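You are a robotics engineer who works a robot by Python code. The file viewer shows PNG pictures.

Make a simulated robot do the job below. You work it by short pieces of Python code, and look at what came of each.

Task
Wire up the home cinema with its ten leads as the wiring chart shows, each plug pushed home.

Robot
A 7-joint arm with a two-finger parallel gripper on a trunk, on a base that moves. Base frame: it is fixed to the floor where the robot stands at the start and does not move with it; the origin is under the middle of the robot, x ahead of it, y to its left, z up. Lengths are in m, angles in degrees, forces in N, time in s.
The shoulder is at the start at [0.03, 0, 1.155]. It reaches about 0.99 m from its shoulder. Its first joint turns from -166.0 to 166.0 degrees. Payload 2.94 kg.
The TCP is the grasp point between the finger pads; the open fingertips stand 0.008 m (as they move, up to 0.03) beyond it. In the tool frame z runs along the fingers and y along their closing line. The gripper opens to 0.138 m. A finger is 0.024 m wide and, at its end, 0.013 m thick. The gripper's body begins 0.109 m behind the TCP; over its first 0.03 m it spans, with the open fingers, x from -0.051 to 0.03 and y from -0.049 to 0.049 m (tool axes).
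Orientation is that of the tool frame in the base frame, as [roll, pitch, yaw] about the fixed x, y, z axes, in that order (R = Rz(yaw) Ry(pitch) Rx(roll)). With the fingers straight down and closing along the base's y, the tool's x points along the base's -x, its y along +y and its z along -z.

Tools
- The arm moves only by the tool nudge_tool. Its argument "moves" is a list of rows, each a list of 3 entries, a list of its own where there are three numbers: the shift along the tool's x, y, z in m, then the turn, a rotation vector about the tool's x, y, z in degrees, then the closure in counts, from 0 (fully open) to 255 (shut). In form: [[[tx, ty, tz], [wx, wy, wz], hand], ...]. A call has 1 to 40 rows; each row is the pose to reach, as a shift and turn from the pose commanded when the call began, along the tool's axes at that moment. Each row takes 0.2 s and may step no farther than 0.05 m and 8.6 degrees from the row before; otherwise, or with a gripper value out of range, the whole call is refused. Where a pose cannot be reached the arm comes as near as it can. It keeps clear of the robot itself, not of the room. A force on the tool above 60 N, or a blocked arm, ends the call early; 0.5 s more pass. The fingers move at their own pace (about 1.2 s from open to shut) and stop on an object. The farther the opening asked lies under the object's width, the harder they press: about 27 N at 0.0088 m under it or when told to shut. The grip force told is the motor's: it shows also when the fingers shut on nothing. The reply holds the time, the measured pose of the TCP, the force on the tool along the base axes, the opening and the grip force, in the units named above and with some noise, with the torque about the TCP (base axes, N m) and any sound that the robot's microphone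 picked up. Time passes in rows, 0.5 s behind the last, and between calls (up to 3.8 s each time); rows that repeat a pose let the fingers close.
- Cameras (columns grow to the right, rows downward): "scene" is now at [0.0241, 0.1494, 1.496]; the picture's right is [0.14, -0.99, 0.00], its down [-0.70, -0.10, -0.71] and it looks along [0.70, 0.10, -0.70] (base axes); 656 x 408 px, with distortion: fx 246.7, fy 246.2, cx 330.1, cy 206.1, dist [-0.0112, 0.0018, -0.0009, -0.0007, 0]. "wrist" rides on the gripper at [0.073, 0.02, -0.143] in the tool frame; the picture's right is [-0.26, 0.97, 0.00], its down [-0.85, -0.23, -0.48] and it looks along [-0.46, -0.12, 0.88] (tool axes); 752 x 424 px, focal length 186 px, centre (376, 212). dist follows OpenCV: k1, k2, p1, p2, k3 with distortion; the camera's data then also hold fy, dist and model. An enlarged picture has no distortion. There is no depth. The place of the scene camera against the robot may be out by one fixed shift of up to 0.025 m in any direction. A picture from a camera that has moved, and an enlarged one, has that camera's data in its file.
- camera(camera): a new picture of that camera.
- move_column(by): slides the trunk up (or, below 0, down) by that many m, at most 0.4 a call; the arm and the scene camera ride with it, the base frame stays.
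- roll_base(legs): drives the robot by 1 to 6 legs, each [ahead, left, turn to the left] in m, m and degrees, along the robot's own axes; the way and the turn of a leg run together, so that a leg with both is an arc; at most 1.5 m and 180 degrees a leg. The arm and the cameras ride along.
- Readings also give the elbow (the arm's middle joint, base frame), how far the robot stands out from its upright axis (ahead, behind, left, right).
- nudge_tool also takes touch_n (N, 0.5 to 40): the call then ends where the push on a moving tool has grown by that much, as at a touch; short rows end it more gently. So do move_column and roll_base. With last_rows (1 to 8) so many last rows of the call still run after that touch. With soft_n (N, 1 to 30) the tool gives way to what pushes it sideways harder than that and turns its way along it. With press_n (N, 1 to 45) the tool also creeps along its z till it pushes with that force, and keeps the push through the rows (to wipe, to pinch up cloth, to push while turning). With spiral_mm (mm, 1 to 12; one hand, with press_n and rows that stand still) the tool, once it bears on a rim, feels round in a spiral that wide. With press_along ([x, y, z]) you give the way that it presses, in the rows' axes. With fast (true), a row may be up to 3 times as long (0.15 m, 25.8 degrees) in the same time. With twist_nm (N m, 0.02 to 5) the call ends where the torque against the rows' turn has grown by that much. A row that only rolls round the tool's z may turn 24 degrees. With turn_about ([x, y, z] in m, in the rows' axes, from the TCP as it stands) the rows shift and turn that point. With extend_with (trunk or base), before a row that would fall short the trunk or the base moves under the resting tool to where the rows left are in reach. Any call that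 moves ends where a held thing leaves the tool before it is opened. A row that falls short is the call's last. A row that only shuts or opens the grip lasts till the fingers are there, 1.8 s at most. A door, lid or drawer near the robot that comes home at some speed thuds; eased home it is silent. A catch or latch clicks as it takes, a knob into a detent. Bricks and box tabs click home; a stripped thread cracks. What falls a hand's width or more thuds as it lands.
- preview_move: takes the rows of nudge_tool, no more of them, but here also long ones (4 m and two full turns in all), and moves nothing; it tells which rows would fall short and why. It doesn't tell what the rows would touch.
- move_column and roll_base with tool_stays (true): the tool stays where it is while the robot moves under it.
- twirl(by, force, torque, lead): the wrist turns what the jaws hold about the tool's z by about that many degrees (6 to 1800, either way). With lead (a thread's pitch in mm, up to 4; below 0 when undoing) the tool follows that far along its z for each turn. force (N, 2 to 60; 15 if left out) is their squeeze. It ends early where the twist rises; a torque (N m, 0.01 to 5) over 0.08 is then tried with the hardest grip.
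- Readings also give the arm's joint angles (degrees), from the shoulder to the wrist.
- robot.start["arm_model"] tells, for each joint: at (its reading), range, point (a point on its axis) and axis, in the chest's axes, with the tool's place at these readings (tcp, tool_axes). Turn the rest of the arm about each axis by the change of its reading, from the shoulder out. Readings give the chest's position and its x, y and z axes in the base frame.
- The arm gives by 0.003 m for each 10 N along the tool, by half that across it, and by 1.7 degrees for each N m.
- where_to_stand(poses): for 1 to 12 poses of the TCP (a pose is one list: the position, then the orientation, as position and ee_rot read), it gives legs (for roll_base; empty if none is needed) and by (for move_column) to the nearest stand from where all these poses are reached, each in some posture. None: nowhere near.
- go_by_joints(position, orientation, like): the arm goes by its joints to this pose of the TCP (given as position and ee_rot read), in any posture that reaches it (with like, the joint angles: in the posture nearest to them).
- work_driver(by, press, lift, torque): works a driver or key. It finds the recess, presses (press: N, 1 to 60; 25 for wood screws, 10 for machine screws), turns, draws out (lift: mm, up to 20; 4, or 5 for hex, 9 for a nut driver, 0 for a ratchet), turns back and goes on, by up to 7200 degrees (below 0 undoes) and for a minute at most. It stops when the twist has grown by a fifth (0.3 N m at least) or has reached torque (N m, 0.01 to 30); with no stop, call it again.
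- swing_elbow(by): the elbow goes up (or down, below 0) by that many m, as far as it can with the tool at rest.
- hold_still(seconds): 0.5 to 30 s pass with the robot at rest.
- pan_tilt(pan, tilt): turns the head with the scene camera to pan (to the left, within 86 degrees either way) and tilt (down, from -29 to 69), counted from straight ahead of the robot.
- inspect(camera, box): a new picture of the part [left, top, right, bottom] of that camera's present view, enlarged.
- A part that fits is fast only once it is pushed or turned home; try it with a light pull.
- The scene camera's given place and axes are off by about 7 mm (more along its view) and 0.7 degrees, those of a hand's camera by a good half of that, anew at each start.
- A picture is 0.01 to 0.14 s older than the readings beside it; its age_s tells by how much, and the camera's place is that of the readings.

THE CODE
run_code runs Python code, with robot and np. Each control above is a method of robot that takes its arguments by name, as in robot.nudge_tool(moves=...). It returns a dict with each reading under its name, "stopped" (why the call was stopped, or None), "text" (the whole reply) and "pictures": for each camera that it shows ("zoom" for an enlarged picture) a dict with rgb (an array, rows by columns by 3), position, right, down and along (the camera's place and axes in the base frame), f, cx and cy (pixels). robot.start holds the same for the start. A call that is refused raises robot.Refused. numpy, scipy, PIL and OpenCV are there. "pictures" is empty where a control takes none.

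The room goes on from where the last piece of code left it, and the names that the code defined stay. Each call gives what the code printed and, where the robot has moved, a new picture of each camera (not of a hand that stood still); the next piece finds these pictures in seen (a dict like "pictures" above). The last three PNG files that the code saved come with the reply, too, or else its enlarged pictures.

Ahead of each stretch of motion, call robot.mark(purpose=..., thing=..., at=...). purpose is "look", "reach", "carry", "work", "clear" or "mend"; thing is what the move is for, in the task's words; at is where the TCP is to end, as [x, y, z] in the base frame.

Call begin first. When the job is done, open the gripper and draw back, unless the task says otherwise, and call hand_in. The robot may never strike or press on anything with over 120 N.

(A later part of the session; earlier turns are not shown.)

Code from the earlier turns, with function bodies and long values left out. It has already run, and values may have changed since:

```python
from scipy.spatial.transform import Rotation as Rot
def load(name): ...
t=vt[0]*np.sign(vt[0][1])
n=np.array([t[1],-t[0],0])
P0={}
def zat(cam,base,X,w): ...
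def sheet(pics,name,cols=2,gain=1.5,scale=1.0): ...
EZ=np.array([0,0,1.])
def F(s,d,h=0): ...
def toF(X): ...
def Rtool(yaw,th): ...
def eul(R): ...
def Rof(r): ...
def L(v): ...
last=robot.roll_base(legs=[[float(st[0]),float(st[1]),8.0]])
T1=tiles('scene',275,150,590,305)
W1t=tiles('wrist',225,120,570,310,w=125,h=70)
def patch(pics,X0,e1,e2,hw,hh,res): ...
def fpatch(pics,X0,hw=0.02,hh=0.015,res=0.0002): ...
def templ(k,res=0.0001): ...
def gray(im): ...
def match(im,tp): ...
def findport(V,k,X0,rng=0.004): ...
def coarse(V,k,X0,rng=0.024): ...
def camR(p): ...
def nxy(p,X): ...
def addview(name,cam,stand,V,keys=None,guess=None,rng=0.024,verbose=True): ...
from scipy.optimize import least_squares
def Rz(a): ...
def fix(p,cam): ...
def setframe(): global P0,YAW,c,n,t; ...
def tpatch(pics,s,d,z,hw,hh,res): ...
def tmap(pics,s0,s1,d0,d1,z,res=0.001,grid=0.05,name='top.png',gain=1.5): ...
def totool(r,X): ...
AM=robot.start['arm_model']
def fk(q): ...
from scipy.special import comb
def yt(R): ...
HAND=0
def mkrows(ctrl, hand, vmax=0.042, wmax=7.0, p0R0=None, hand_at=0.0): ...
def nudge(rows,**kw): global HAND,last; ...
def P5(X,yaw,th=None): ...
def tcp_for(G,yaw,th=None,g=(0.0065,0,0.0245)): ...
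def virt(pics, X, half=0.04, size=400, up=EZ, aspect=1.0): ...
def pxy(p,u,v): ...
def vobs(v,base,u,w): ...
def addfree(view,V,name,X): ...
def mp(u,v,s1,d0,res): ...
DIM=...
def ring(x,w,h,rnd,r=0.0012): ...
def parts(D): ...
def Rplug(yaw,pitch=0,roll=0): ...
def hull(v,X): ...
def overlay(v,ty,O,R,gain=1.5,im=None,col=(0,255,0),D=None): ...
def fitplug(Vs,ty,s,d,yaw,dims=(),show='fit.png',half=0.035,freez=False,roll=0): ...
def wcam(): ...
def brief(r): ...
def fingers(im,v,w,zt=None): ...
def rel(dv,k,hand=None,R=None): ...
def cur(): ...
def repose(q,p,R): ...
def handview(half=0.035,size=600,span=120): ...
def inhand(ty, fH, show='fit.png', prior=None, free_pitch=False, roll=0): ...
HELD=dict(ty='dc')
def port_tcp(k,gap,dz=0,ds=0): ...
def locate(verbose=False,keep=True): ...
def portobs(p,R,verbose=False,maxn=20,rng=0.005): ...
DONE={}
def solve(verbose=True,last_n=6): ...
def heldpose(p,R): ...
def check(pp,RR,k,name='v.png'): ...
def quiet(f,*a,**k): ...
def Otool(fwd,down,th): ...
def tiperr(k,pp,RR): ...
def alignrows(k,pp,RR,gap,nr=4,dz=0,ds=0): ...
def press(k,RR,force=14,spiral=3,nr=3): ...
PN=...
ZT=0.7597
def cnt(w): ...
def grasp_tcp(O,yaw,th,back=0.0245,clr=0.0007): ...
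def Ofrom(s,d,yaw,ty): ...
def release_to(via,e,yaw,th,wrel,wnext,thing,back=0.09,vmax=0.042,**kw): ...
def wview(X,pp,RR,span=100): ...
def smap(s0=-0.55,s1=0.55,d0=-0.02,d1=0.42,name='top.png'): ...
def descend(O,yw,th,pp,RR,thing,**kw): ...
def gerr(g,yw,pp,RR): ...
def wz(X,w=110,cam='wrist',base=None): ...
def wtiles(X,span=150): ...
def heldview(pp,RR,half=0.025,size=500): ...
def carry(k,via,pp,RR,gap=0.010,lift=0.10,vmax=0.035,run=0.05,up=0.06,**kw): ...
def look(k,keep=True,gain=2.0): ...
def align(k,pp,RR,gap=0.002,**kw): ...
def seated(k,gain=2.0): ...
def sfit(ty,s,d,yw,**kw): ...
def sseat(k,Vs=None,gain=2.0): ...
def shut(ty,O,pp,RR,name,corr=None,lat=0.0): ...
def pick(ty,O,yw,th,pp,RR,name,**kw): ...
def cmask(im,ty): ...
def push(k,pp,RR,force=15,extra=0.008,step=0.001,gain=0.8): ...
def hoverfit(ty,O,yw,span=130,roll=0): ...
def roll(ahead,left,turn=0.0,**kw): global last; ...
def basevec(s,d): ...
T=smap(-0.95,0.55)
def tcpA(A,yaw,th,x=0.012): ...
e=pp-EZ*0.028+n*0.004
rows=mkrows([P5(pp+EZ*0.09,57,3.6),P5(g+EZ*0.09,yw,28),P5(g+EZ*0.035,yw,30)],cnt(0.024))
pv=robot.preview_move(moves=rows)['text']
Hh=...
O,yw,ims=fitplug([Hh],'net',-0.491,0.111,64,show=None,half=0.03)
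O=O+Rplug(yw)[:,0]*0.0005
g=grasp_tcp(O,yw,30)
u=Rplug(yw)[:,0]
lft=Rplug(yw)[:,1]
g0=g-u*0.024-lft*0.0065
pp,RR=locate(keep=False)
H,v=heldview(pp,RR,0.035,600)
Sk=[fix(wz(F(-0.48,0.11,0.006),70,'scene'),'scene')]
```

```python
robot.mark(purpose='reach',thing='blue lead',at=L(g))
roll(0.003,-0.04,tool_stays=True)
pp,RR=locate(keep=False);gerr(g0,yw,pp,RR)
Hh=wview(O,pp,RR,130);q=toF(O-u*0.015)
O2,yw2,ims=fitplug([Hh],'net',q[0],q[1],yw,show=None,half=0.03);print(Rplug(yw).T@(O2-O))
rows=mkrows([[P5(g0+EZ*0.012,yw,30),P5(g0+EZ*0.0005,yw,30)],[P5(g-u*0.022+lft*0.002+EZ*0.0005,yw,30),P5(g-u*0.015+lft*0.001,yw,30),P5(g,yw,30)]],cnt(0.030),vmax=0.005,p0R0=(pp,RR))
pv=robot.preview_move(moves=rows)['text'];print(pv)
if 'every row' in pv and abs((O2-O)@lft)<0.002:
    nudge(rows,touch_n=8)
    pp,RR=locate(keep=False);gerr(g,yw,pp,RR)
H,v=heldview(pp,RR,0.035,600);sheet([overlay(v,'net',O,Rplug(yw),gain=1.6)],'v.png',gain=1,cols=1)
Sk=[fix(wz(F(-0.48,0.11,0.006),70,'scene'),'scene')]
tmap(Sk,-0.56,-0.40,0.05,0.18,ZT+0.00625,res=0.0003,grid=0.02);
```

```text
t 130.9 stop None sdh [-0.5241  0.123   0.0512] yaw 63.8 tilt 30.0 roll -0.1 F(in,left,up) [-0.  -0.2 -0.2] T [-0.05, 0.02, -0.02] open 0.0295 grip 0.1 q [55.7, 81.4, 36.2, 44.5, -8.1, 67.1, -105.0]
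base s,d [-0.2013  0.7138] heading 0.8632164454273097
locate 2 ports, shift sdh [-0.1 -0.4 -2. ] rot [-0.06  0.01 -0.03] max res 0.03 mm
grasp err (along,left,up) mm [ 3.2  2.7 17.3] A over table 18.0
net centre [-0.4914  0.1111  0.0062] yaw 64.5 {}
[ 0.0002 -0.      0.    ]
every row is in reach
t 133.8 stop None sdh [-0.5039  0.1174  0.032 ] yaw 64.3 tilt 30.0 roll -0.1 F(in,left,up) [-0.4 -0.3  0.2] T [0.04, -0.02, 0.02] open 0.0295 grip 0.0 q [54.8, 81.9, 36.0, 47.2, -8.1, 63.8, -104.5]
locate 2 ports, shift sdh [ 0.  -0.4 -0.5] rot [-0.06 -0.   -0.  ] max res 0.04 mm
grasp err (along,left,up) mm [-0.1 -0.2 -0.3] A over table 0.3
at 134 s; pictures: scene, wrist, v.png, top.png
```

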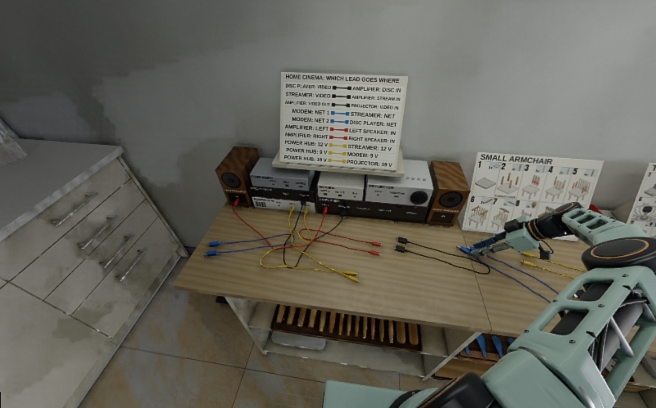

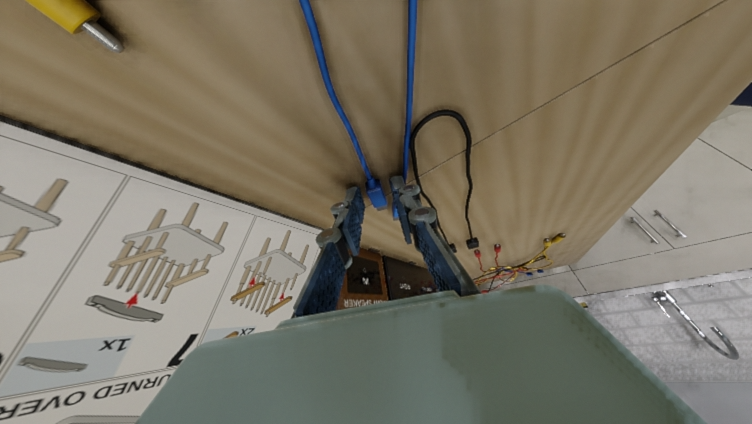

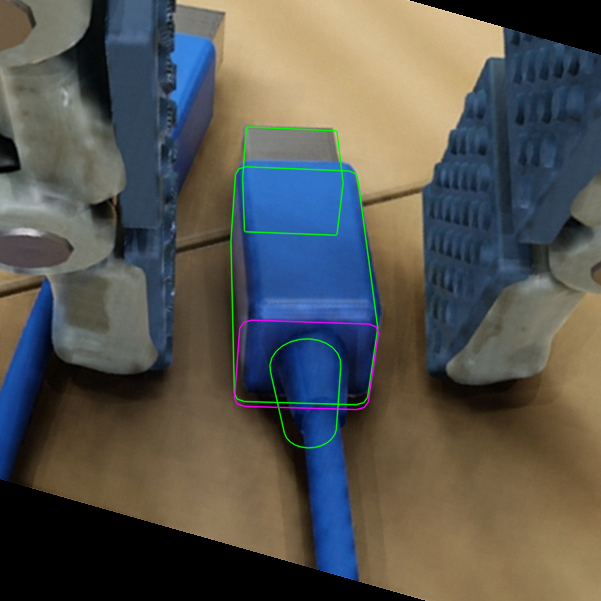

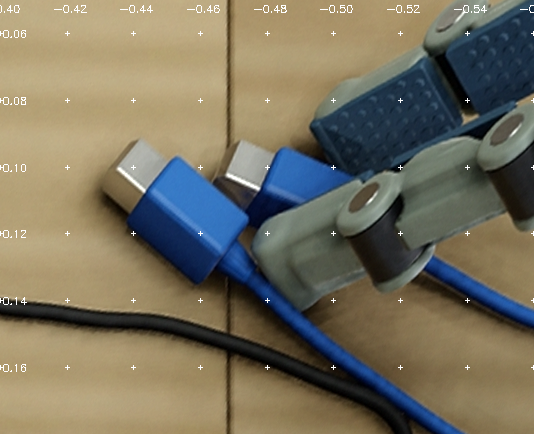

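```python
O=O+u*0.002
pp,RR=shut('net',O,pp,RR,'blue lead')
H,v=heldview(pp,RR,0.025,800)
sheet([overlay(v,'net',*heldpose(pp,RR),gain=2.0),np.clip(v['rgb']*2.,0,255)],'v.png',gain=1)
ims=[]
for V in ([fix(q,'scene') for q in T1],[fix(q,'wrist') for q in W1t],T):
    Ob,ywb,_=fitplug([V],'net',0.462,0.216,105,show=None,half=0.028);vv=virt(V,Ob-Rplug(ywb)[:,0]*0.012,0.03,500);ims.append(overlay(vv,'net',Ob,Rplug(ywb),gain=2.))
sheet(ims,'fit.png',cols=3,gain=1)
```

```text
t 134.6 stop None sdh [-0.5039  0.1174  0.032 ] yaw 64.3 tilt 30.0 roll -0.1 F(in,left,up) [-0.4 -1.   0.3] T [-0.01, 0.01, 0.0] open 0.0153 grip 26.5 q [54.8, 81.9, 36.0, 47.2, -8.1, 63.8, -104.5]
  > mean force: [-0.12, 0.21, -0.01]
locate 2 ports, shift sdh [ 0.2 -0.5 -0.5] rot [-0.06 -0.   -0.01] max res 0.04 mm
held fwd/down [ 0.0305  0.     -0.0253] 29.97411990438264
net centre [0.4627 0.2163 0.0062] yaw 106.5 {}
net centre [0.4627 0.217  0.0062] yaw 105.9 {}
net centre [0.4629 0.2156 0.0062] yaw 106.3 {}
at 135 s; pictures: scene, wrist, v.png, fit.png
```

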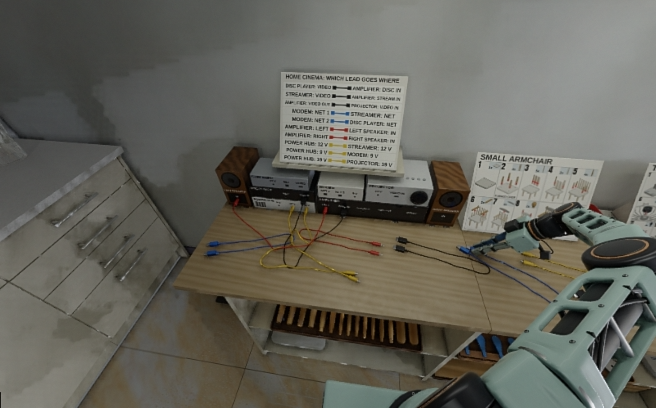

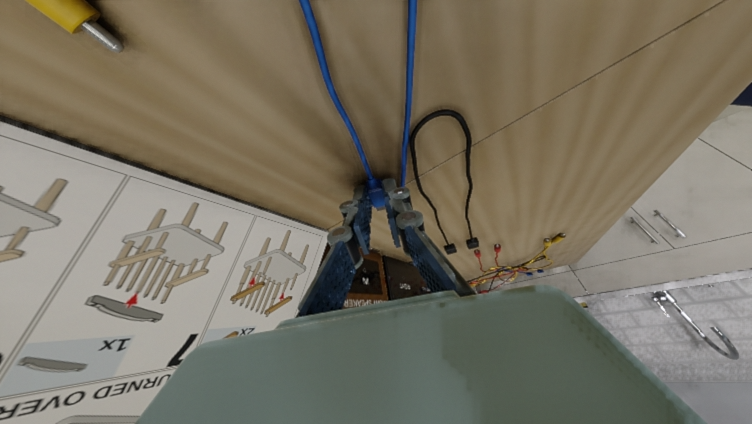

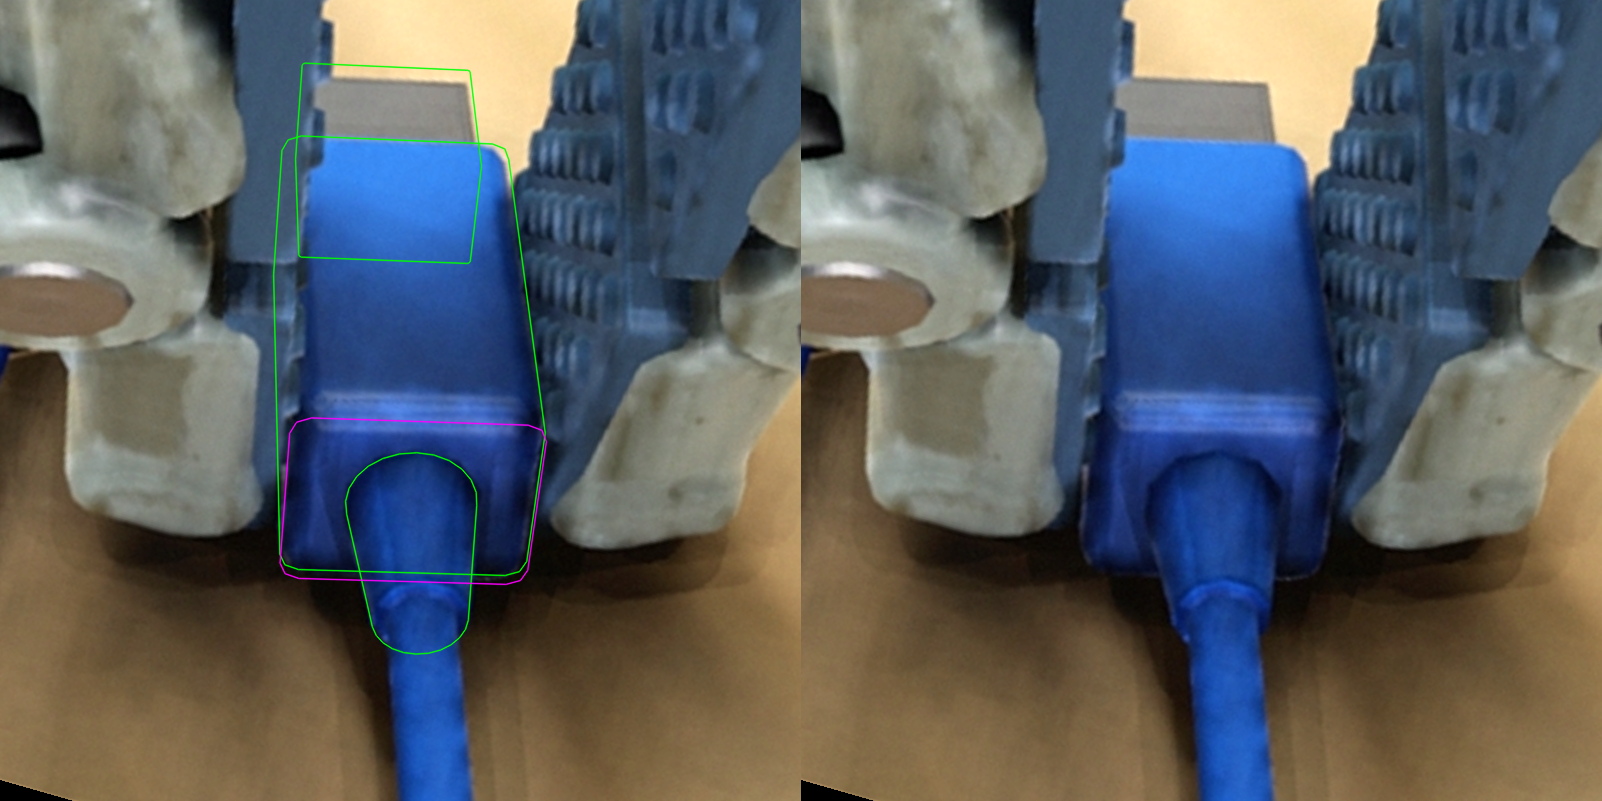

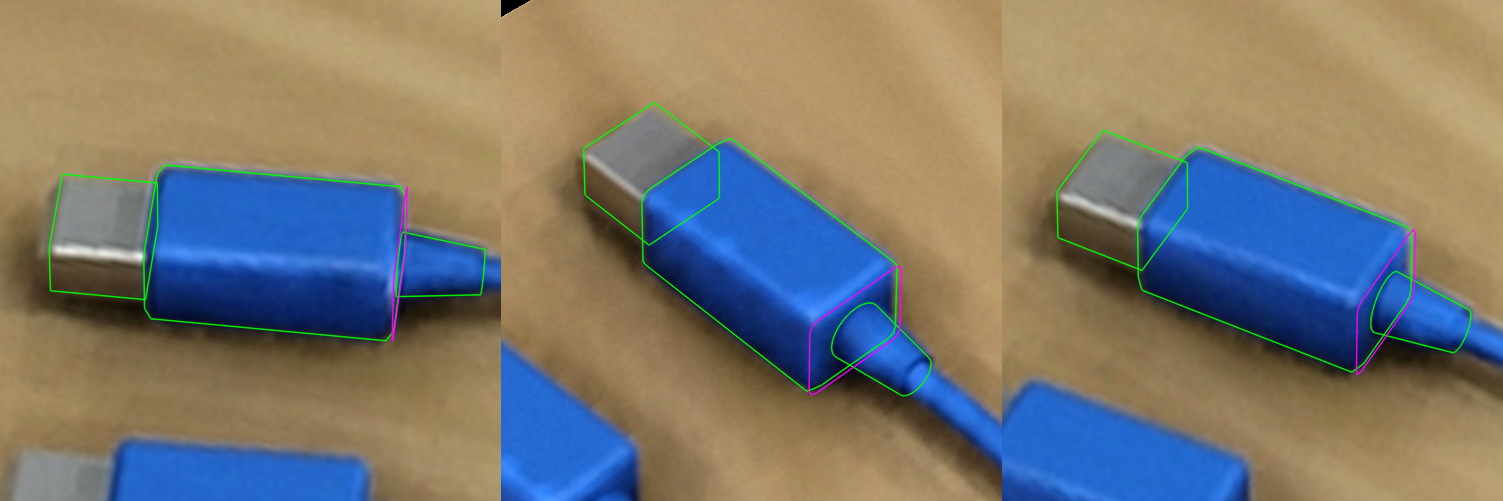

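```python
HELD['O']=Otool(0.0298,0.0253,HELD['th']);HELD['th']+=1.0;DIM['net'].update(tl=0.011)
th=HELD['th'];y0=yt(RR)[0]-YAW
rows=mkrows([P5(pp+EZ*0.12,y0,th),P5(F(-0.52,0.2,0.26),55,th),P5(F(-0.42,0.24,0.27),35,th),P5(F(-0.28,0.24,0.24),20,th)],255,vmax=0.035,p0R0=(pp,RR))
pv=robot.preview_move(moves=rows)['text'];print(pv)
if 'every row' in pv:
    robot.mark(purpose='carry',thing='blue lead to '+PN['mN2'],at=L(port_tcp('mN2',0.008)));nudge(rows)
T=smap(-0.8,0.1)
```

```text
every row is in reach
t 138.2 stop None sdh [-0.2822  0.2413  0.2405] yaw 20.3 tilt 31.0 roll 0.2 F(in,left,up) [ 0.3 -0.2  0.6] T [-0.03, 0.03, -0.01] open 0.0153 grip 27.2 q [70.5, 18.6, 51.5, 132.3, 26.0, 13.8, -66.7]
at 139 s; pictures: scene, wrist, top.png
```

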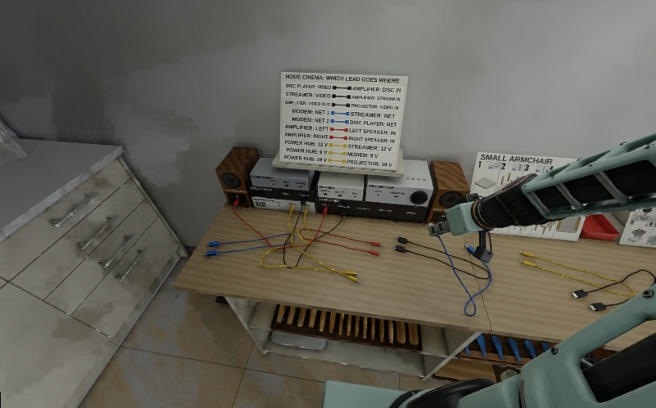

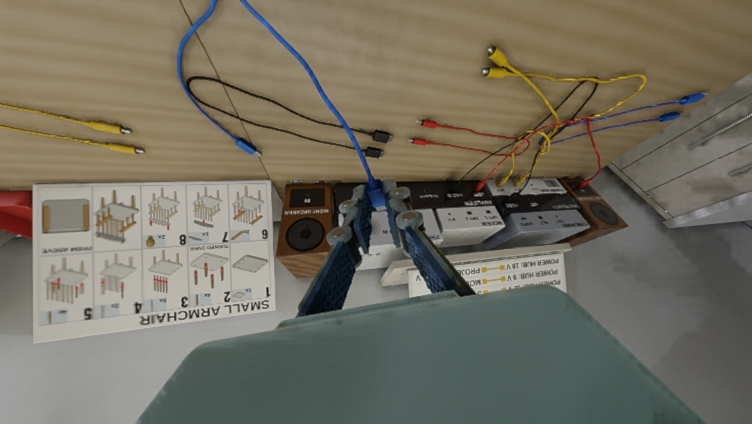

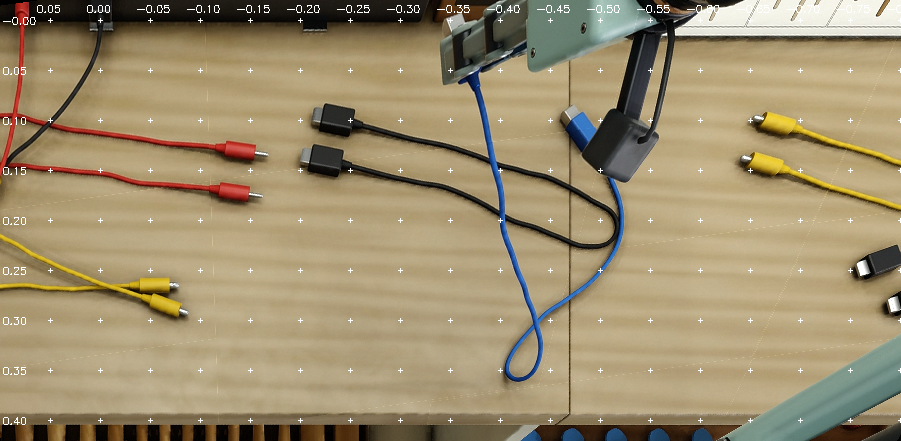

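```python
def carry2(k,via,gap=0.008,vmax=0.035,run=0.05,up=0.04,**kw):
    e=port_tcp(k,gap);th=HELD['th']
    rows=mkrows(via+[P5(e-n*(run+0.04)+EZ*up,0,th),P5(e-n*run,0,th),P5(e,0,th)],255,vmax=vmax)
    pv=robot.preview_move(moves=rows)['text'];print(len(rows),pv)
    if 'every row' not in pv: return None
    robot.mark(purpose='carry',thing=HELD['name']+' to '+PN[k],at=L(e))
    nudge(rows,**kw);return look(k)
pp,RR=carry2('mN2',[P5(F(-0.12,0.21,0.22),8,th)],vmax=0.03)
T=smap(-0.8,0.3)
```

```text
17 every row is in reach
t 142.3 stop None sdh [0.0151 0.0465 0.1391] yaw -0.0 tilt 30.9 roll -0.1 F(in,left,up) [ 0.5 -0.3  0.2] T [-0.01, -0.04, -0.02] open 0.0153 grip 26.8 q [-44.4, 52.5, -32.7, 91.5, 40.0, 16.0, -5.8]
locate 12 ports, shift sdh [-1.5  0.2 -0.5] rot [-0.05  0.01 -0.03] max res 0.05 mm
tip-port sdh mm [-1.4  5.5 -0. ] plug yaw/pitch/roll [-0.  -0.  -0.1]
at 142 s; pictures: scene, wrist, v.png, top.png
```

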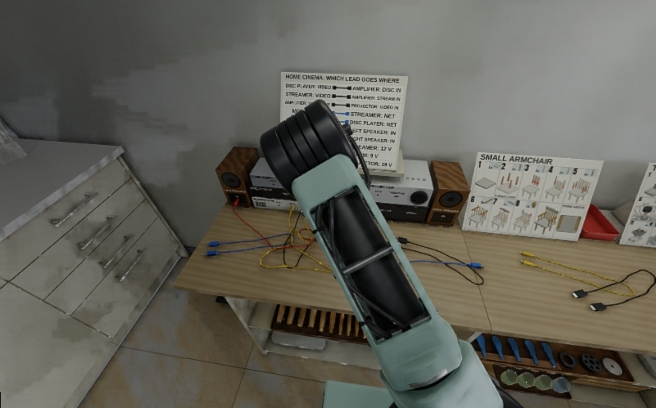

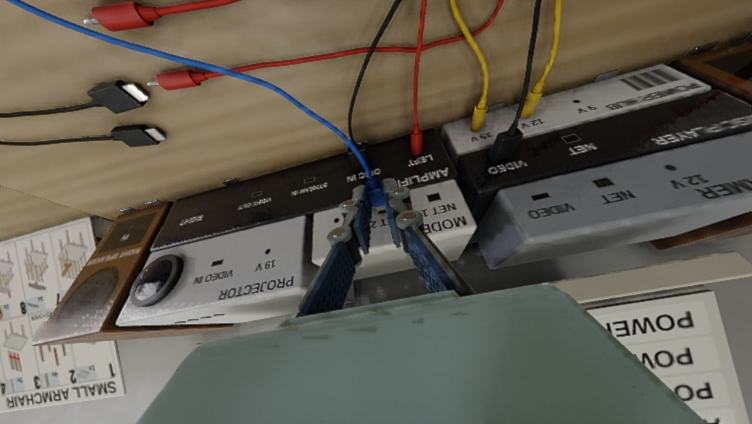

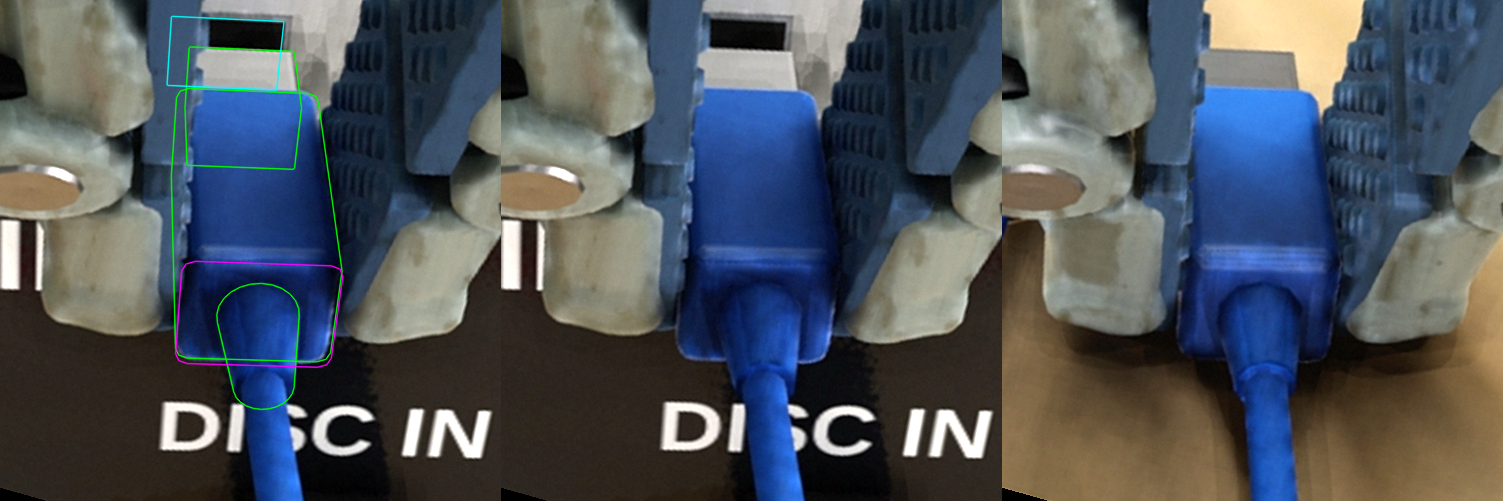

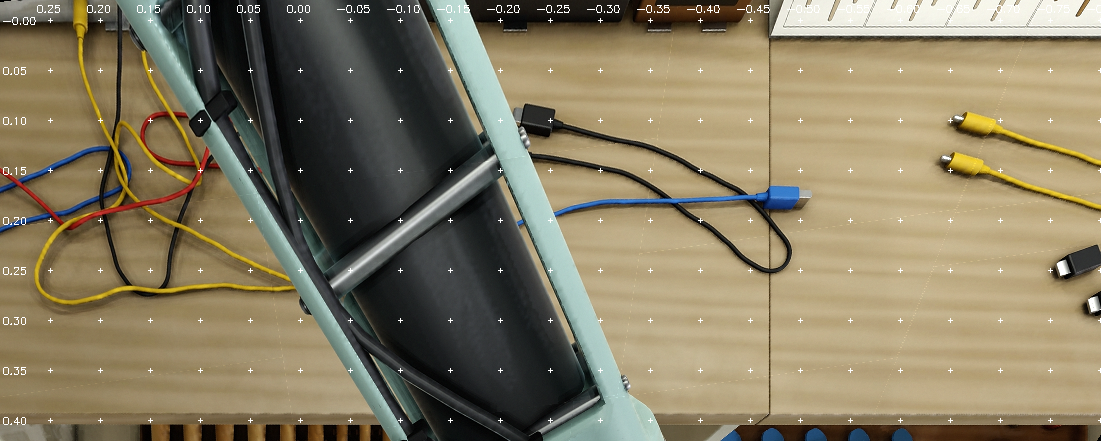

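```python
push('mN2',pp,RR,gain=0.9)
pp,RR=seated('mN2')
Sk=[fix(wz(F(-0.485,0.177,0.006),50,'scene'),'scene')]
ims=[]
for ro in(0,90):
    Ob,ywb,im=fitplug([Sk],'net',-0.485,0.177,-88,show=None,half=0.03,roll=ro)
    vv=virt(Sk,Ob-Rplug(ywb)[:,0]*0.012,0.035,500);ims.append(overlay(vv,'net',Ob,Rplug(ywb,0,ro),gain=1.6))
sheet(ims+[np.clip(vv['rgb']*1.6,0,255)],'fit.png',cols=3,gain=1)
```

```text
t 147.8 stop stopped in row 24: the force on the tool changed by as much as was asked; the commanded pose now lies on the row's line, as far along as the tool got sdh [0.0161 0.0294 0.1405] yaw -0.1 tilt 30.4 roll -0.1 F(in,left,up) [-2.6 -0.9  1.9] T [0.0, -0.05, 0.01] open 0.0153 grip 26.4 q [-44.7, 55.3, -35.6, 86.9, 42.7, 20.2, -6.8]
  > heard: snap
  > stopped in row 24: the force on the tool changed by as much as was asked; the commanded pose now lies on the row's line, as far along as the tool got
locate 12 ports, shift sdh [-1.   1.1 -0.9] rot [-0.03  0.01 -0.11] max res 0.06 mm
tip-port sdh mm [ -0.  -10.4   0.6] plug yaw/pitch/roll [-0.2 -0.6 -0.1]
seated plug would be in hand at [ 0.0308 -0.     -0.0255] assumed [ 0.0302  0.     -0.0248]
net centre [-0.4796  0.1781  0.0062] yaw -92.0 {}
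net centre [-0.4785  0.179   0.0075] yaw -92.6 {}
at 148 s; pictures: scene, wrist, v.png, fit.png
```

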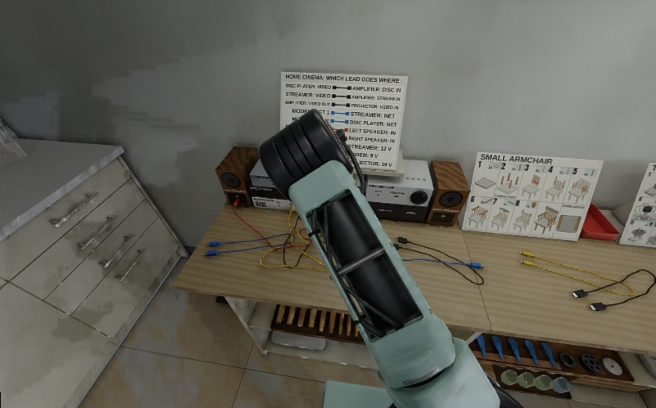

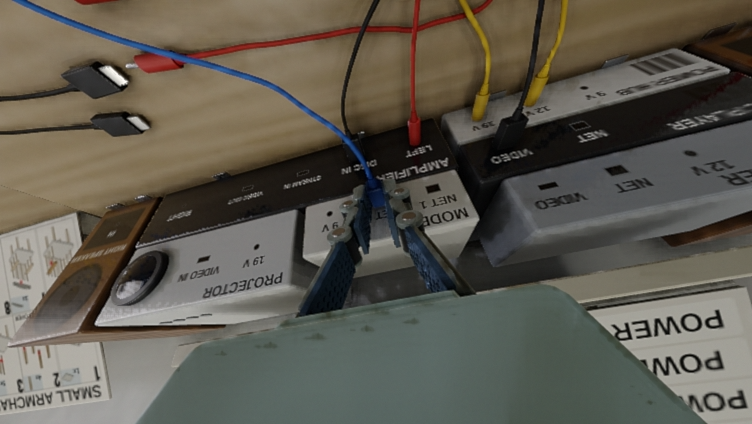

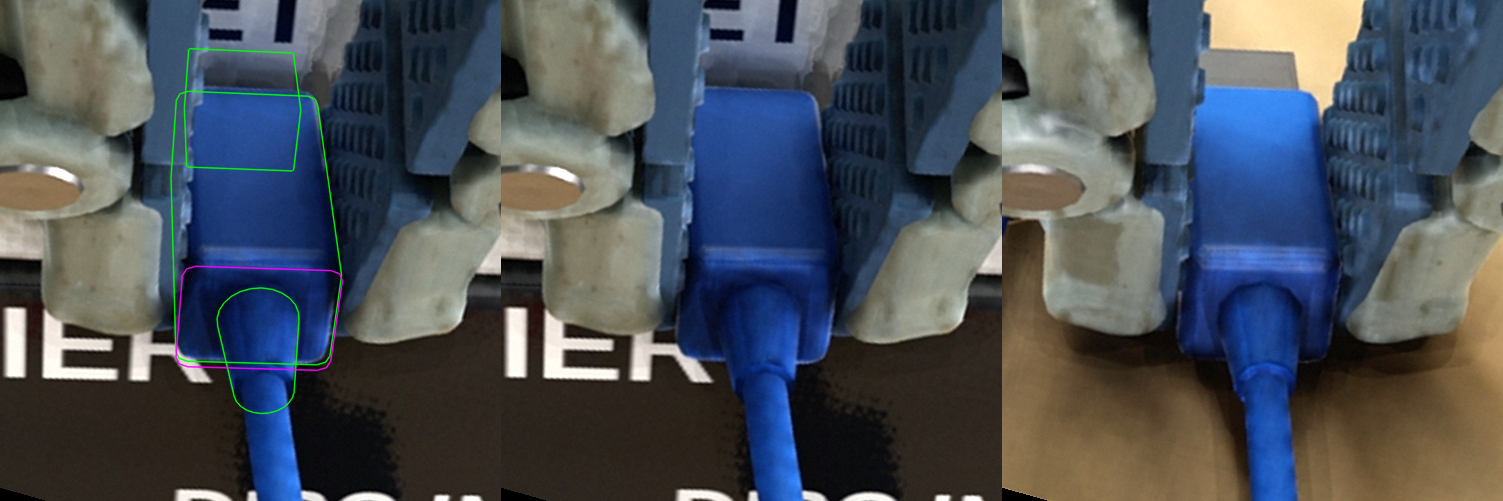

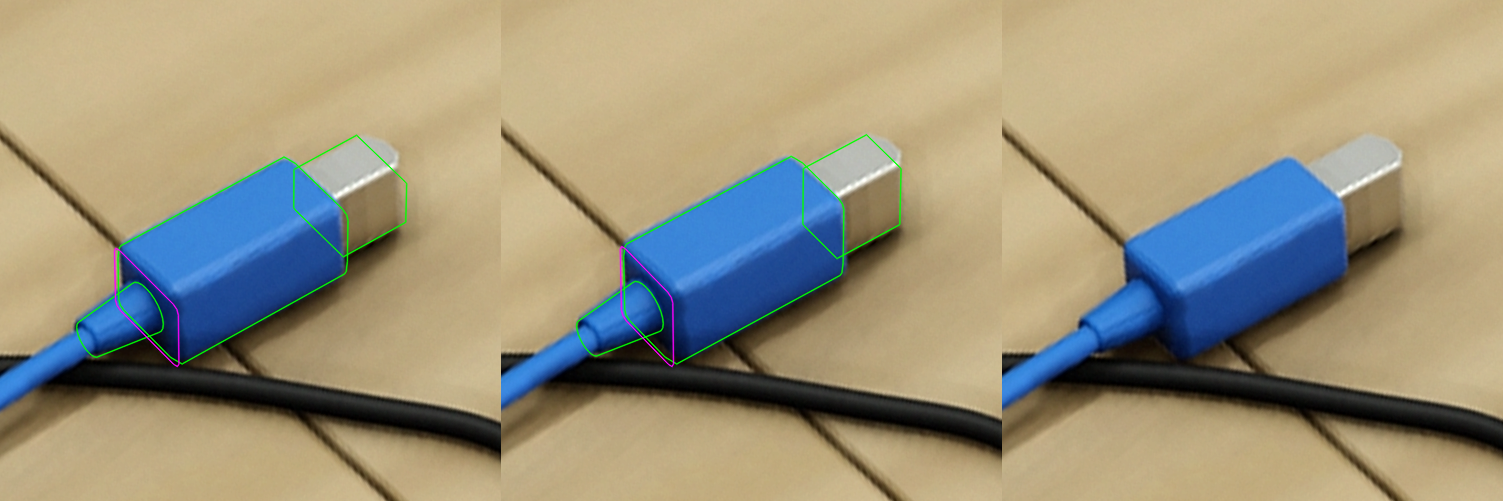

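```python
DONE['mN2']='BR1'
def R6(yaw,th,ro): return Rz(np.radians(yaw))@Rot.from_euler('x',ro,degrees=True).as_matrix()@Rtool(0,th)
Rs=R6(YAW,45,-90);ps=P0['dNET']-Rs@Otool(0.031,0.021,45)
print(toF(ps),Rs.T@n,Rs[:,2]@t,Rs[:,1])
print(robot.where_to_stand(poses=[L(ps)+eul(Rs),L(ps-n*0.05+EZ*0.05)+eul(Rs)])['text'])
def chest(s,d,hd=0.9): 
    p=F(s,d);p[2]=1.155;return p,Rz(np.radians(YAW+hd))
lo,hi_=np.array(AM['range']).T
def ik(p,R,q0,ch,w=0.0002):
    pc=ch[1].T@(p-ch[0]);Rc=ch[1].T@R
    def r(q):
        a,B,_=fk(q);return np.r_[(a-pc)*10,Rot.from_matrix(Rc.T@B).as_rotvec(),(q-q0)*w]
    so=least_squares(r,np.clip(q0,lo+1,hi_-1),bounds=(lo,hi_));return so.x,np.linalg.norm(so.fun[:6])
for sb in(0.12,0.2):
    ch=chest(sb,0.73);q=np.array([-17,60,-8,80,0,12,17.])
    for f in np.linspace(0,1,7):
        q,er=ik(ps+(1-f)*(EZ*0.12-n*0.15),R6(YAW,45,-90*f),q,ch)
        print(sb,np.round(q),round(er,4),[np.round(toF(ch[0]+ch[1]@x),2).tolist() for x in (fk(q)[2][3],fk(q)[2][5])])
im=[load('001_scene')]
```

```text
[0.2529 0.0311 0.081 ] [-0.7071 -0.      0.7071] -0.7071067811865475 [-0.  0. -1.]
legs: [[0.0, 0.375, 0.0]]
by: -0.2
0.12 [-45.  29. -27. 132.  18. -20.   7.] 0.0003 [[0.25, 0.55, 0.7], [0.25, 0.37, 0.39]]
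0.12 [-66.  45. -47. 123.  28. -11.   4.] 0.0003 [[0.36, 0.57, 0.63], [0.3, 0.35, 0.37]]
0.12 [-76.  65. -59. 114.  30.   2.   7.] 0.0002 [[0.44, 0.6, 0.53], [0.35, 0.32, 0.33]]
0.12 [-80.  84. -67. 103.  28.  14.  13.] 0.0002 [[0.47, 0.61, 0.42], [0.39, 0.3, 0.28]]
0.12 [-79. 100. -73.  90.  23.  27.  19.] 0.0001 [[0.46, 0.61, 0.32], [0.42, 0.27, 0.22]]
0.12 [-75. 112. -79.  75.  17.  39.  22.] 0.0001 [[0.43, 0.58, 0.26], [0.44, 0.25, 0.15]]
0.12 [-65. 118. -81.  57.   2.  52.  28.] 0.0002 [[0.4, 0.54, 0.22], [0.45, 0.22, 0.08]]
0.2 [-24.  25. -17. 136.   3. -24.   9.] 0.0002 [[0.27, 0.53, 0.71], [0.25, 0.37, 0.39]]
0.2 [-47.  37. -36. 129.  21. -20.  -3.] 0.0003 [[0.37, 0.52, 0.66], [0.3, 0.35, 0.37]]
0.2 [-63.  56. -51. 121.  31. -12.  -5.] 0.0002 [[0.47, 0.54, 0.58], [0.35, 0.32, 0.33]]
0.2 [-72.  79. -62. 111.  35.   1.  -0.] 0.0002 [[0.53, 0.57, 0.45], [0.39, 0.3, 0.28]]
0.2 [-76. 100. -71.  99.  33.  15.   8.] 0.0002 [[0.54, 0.59, 0.32], [0.42, 0.27, 0.22]]
0.2 [-74. 116. -80.  86.  27.  28.  15.] 0.0002 [[0.5, 0.58, 0.23], [0.44, 0.25, 0.15]]
0.2 [-66. 118. -76.  70.  -5.  39.  34.] 0.0004 [[0.48, 0.55, 0.22], [0.45, 0.22, 0.08]]
at 148 s; pictures: scene, wrist
```

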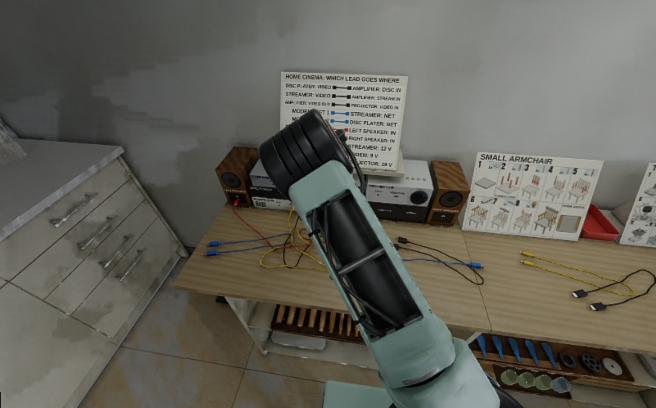

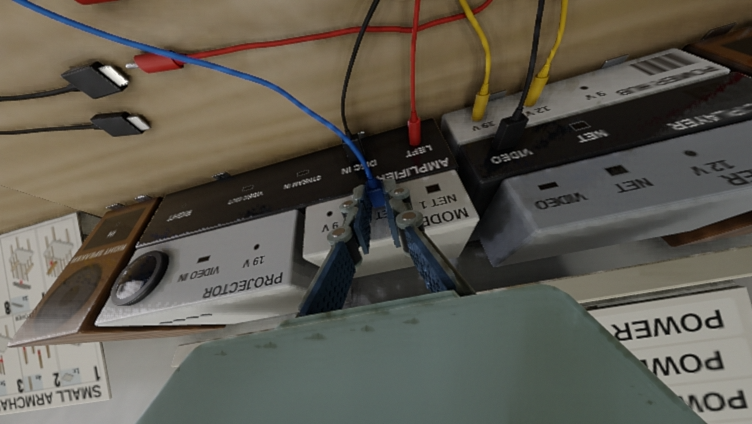

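```python
def mkrows(ctrl,hand,vmax=0.042,wmax=7.0,p0R0=None,hand_at=0.0,s0=None):
    p0,R0=p0R0 or cur()
    y0,t0,r0=s0 if s0 is not None else yt(R0)+(0.0,)
    Rres=Rot.from_matrix(R6(y0,t0,r0).T@R0).as_rotvec()
    segs=ctrl if isinstance(ctrl[0],list) else [ctrl]
    st=np.r_[p0,y0,t0,r0];Q=[]
    for sg in segs:
        C=np.array([st]+[np.r_[v,0.0][:6] for v in sg]);k=len(C)-1;u=np.linspace(0,1,300)[:,None]
        Q.append(sum(comb(k,i)*u**i*(1-u)**(k-i)*C[i] for i in range(k+1)));st=C[-1]
    Q=np.vstack(Q);dq=np.diff(Q,axis=0)
    cost=np.r_[0,np.cumsum(np.maximum(np.linalg.norm(dq[:,:3],axis=1)/vmax,np.linalg.norm(dq[:,3:],axis=1)/wmax)+1e-9)]
    tot=cost[-1];N=int(np.ceil(tot))+(3 if tot>3 else 1)
    w=np.ones(N)
    if N>4: w[0]=0.35;w[1]=0.75;w[-1]=0.25;w[-2]=0.6;w[-3]=0.9
    fr=np.cumsum(w)/w.sum();rows=[]
    for f in fr:
        q=np.array([np.interp(f*tot,cost,Q[:,j]) for j in range(6)])
        R=R6(q[3],q[4],q[5])@Rot.from_rotvec(Rres*(1-f)).as_matrix()
        rows.append([L(R0.T@(q[:3]-p0)),L(Rot.from_matrix(R0.T@R).as_rotvec(degrees=True)),int(hand if f>=hand_at else HAND)])
    return rows
O,yw=Ob,ywb;g=grasp_tcp(O,yw,45,back=0.0215,clr=0.004)
release_to([P5(F(-0.2,0.2,0.25),-45,38)],g+EZ*0.035,yw,45,0.025,0.024,'blue lead')
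pp,RR,O,yw=hoverfit('net',O,yw,roll=90)
```

```text
20 every row is in reach
t 148.3 stop None sdh [0.0156 0.0292 0.1395] yaw -0.1 tilt 31.0 roll 0.0 F(in,left,up) [ 0.1  0.3 -0.6] T [-0.02, -0.05, 0.01] open 0.025 grip 0.2 q [-44.5, 55.2, -35.2, 87.3, 42.9, 19.2, -7.1]
  > mean force: [-0.75, 0.06, 0.38]
t 152.5 stop None sdh [-0.4604  0.1793  0.065 ] yaw -93.0 tilt 45.0 roll 0.7 F(in,left,up) [-0.3 -0.2 -0.8] T [-0.04, 0.04, -0.02] open 0.0238 grip 0.0 q [-35.4, 90.6, -70.1, 93.3, 51.0, 38.3, 61.5]
no ports
net centre [-0.4782  0.1787  0.0075] yaw -91.0 {}
at 153 s; pictures: scene, wrist, fit.png
```

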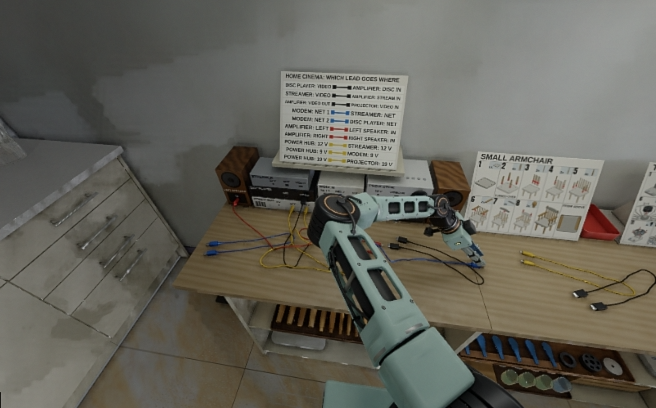

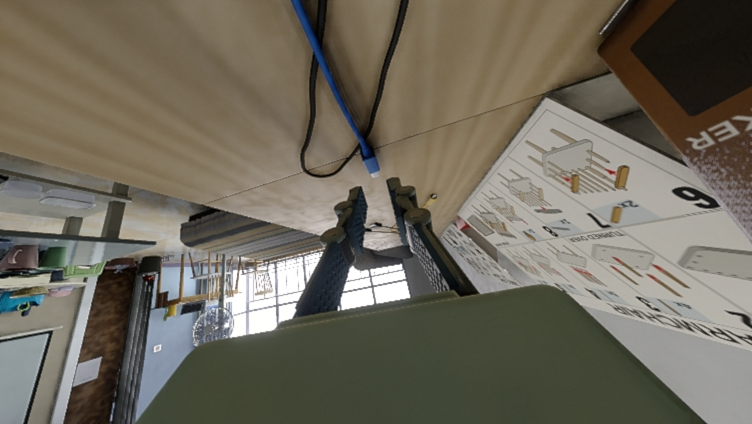

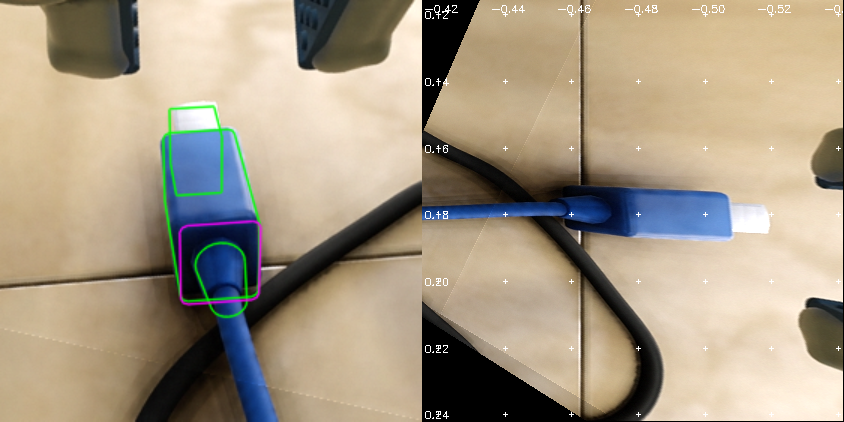

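```python
yw=-92.8;O=F(-0.4786,0.179,0.0075)+Rplug(yw)[:,0]*0.015
g=grasp_tcp(O,yw,45,back=0.0215,clr=0.0042)
rows=mkrows([P5(g+EZ*0.02,yw,45),P5(g,yw,45)],HAND,vmax=0.01,p0R0=(pp,RR))
pv=robot.preview_move(moves=rows)['text'];print(pv)
if 'every row' in pv:
    robot.mark(purpose='reach',thing='blue lead',at=L(g));nudge(rows,touch_n=8)
    pp,RR=locate(keep=False);gerr(g,yw,pp,RR)
H,v=heldview(pp,RR,0.03,600);sheet([overlay(v,'net',O,Rplug(yw,0,90),gain=1.6)],'v.png',gain=1,cols=1)
Sk=[fix(wz(O,50,'scene'),'scene')];vs=virt(Sk,O,0.04,600);sheet([fingers(overlay(vs,'net',O,Rplug(yw,0,90),gain=1.6),vs,0.0238)],'fit.png',gain=1,cols=1)
```

```text
every row is in reach
t 154.5 stop None sdh [-0.4588  0.1778  0.034 ] yaw -92.4 tilt 45.2 roll -0.1 F(in,left,up) [ 0.3 -0.8  0.7] T [0.02, -0.02, 0.0] open 0.0238 grip 0.1 q [-34.5, 93.8, -68.4, 90.5, 51.1, 37.7, 63.6]
no ports
grasp err (along,left,up) mm [-1.3  0.3  0.8] A over table 5.1
at 155 s; pictures: scene, wrist, v.png, fit.png
```

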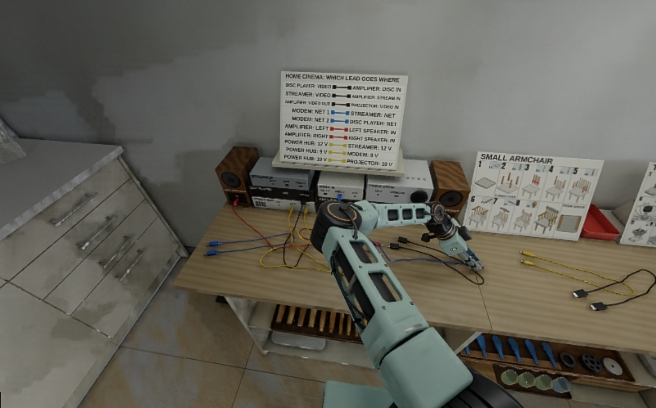

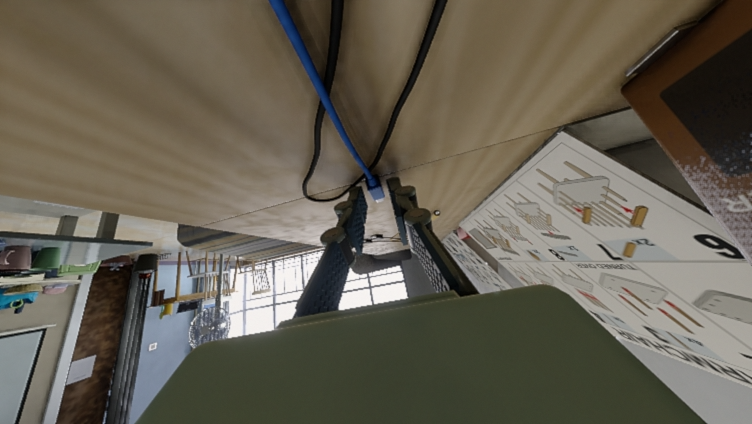

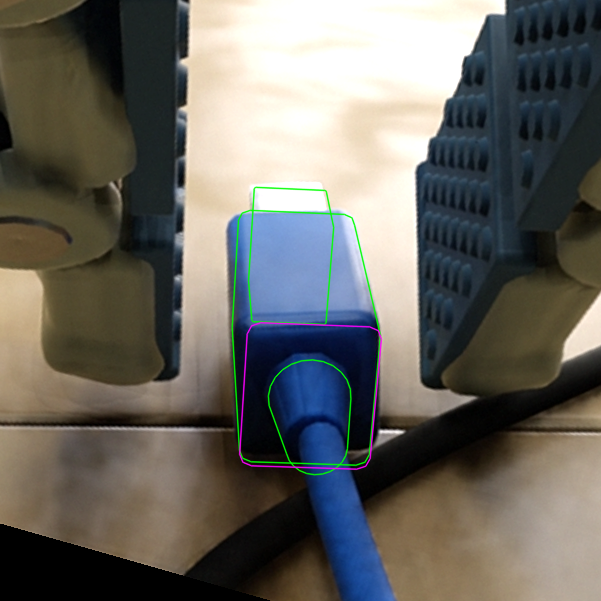

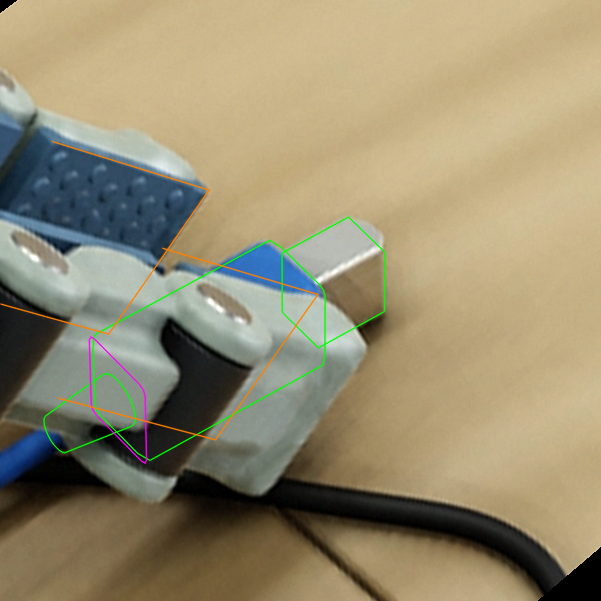

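```python
def heldpose(p,R): return p+R@HELD['O'],R@R6(0,HELD['th'],HELD.get('ro',0)).T
def Rport(): return R6(YAW,HELD['th'],HELD.get('ro',0))
def port_tcp(k,gap,dz=0,ds=0): return P0[k]-n*(DIM[HELD['ty']]['tl']+gap)+EZ*dz+t*ds-Rport()@HELD['O']
def alignrows(k,pp,RR,gap,nr=4,dz=0,ds=0):
    e=port_tcp(k,gap,dz,ds);dv=RR.T@(e-pp);w=Rot.from_matrix(RR.T@Rport()).as_rotvec(degrees=True)
    fr=0.5-0.5*np.cos(np.pi*np.arange(1,nr+1)/nr)
    return [[L(dv*f),L(w*f),HAND] for f in fr]
def push(k,pp,RR,force=15,extra=0.008,step=0.001,gain=0.85):
    O,Rp=heldpose(pp,RR);tl=DIM[HELD['ty']]['tl']
    er=toF(O+Rp[:,0]*tl)-toF(P0[k]);gap=er[1]
    xs=[];x=0
    while x<gap+tl+extra: x+=(0.002 if x<gap-0.004 else step);xs.append(x)
    cor=(-er[0]*t-er[2]*EZ)*gain
    w=Rot.from_matrix(RR.T@Rport()).as_rotvec(degrees=True)
    if np.linalg.norm(w)<0.7: w=w*0
    tipt=RR.T@(O+Rp[:,0]*tl-pp);rows=[]
    for x in xs:
        f=min(1,x/max(gap-0.002,step));Rw=Rot.from_rotvec(w*f*gain,degrees=True).as_matrix()
        rows.append([L(RR.T@(n*x+cor*f)+tipt-Rw@tipt),L(w*f*gain),HAND])
    pv=robot.preview_move(moves=rows)['text']
    if 'every row' not in pv: print(pv);return
    robot.mark(purpose='work',thing='push the plug home: '+PN[k],at=L(port_tcp(k,-tl)))
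    return nudge(rows,touch_n=force)
pp,RR=shut('net',O+EZ*0.0005,pp,RR,'blue lead');HELD['ro']=-90
H,v=heldview(pp,RR,0.025,600)
Sk=[fix(wz(O,50,'scene'),'scene')];vs=virt(Sk,O,0.04,600)
sheet([overlay(v,'net',*heldpose(pp,RR),gain=1.5),fingers(overlay(vs,'net',*heldpose(pp,RR),gain=1.6),vs,last['opening'])],'v.png',gain=1)
```

```text
t 155.3 stop None sdh [-0.4588  0.1777  0.0339] yaw -92.4 tilt 45.2 roll -0.1 F(in,left,up) [ 0.3  0.1 -0.4] T [-0.04, 0.02, 0.0] open 0.0139 grip 26.8 q [-34.5, 93.8, -68.4, 90.5, 51.1, 37.7, 63.6]
  > mean force: [-0.12, -0.01, 0.16]
no ports
held fwd/down [ 0.0348  0.     -0.0259] 45.218992794702906
at 155 s; pictures: scene, wrist, v.png
```

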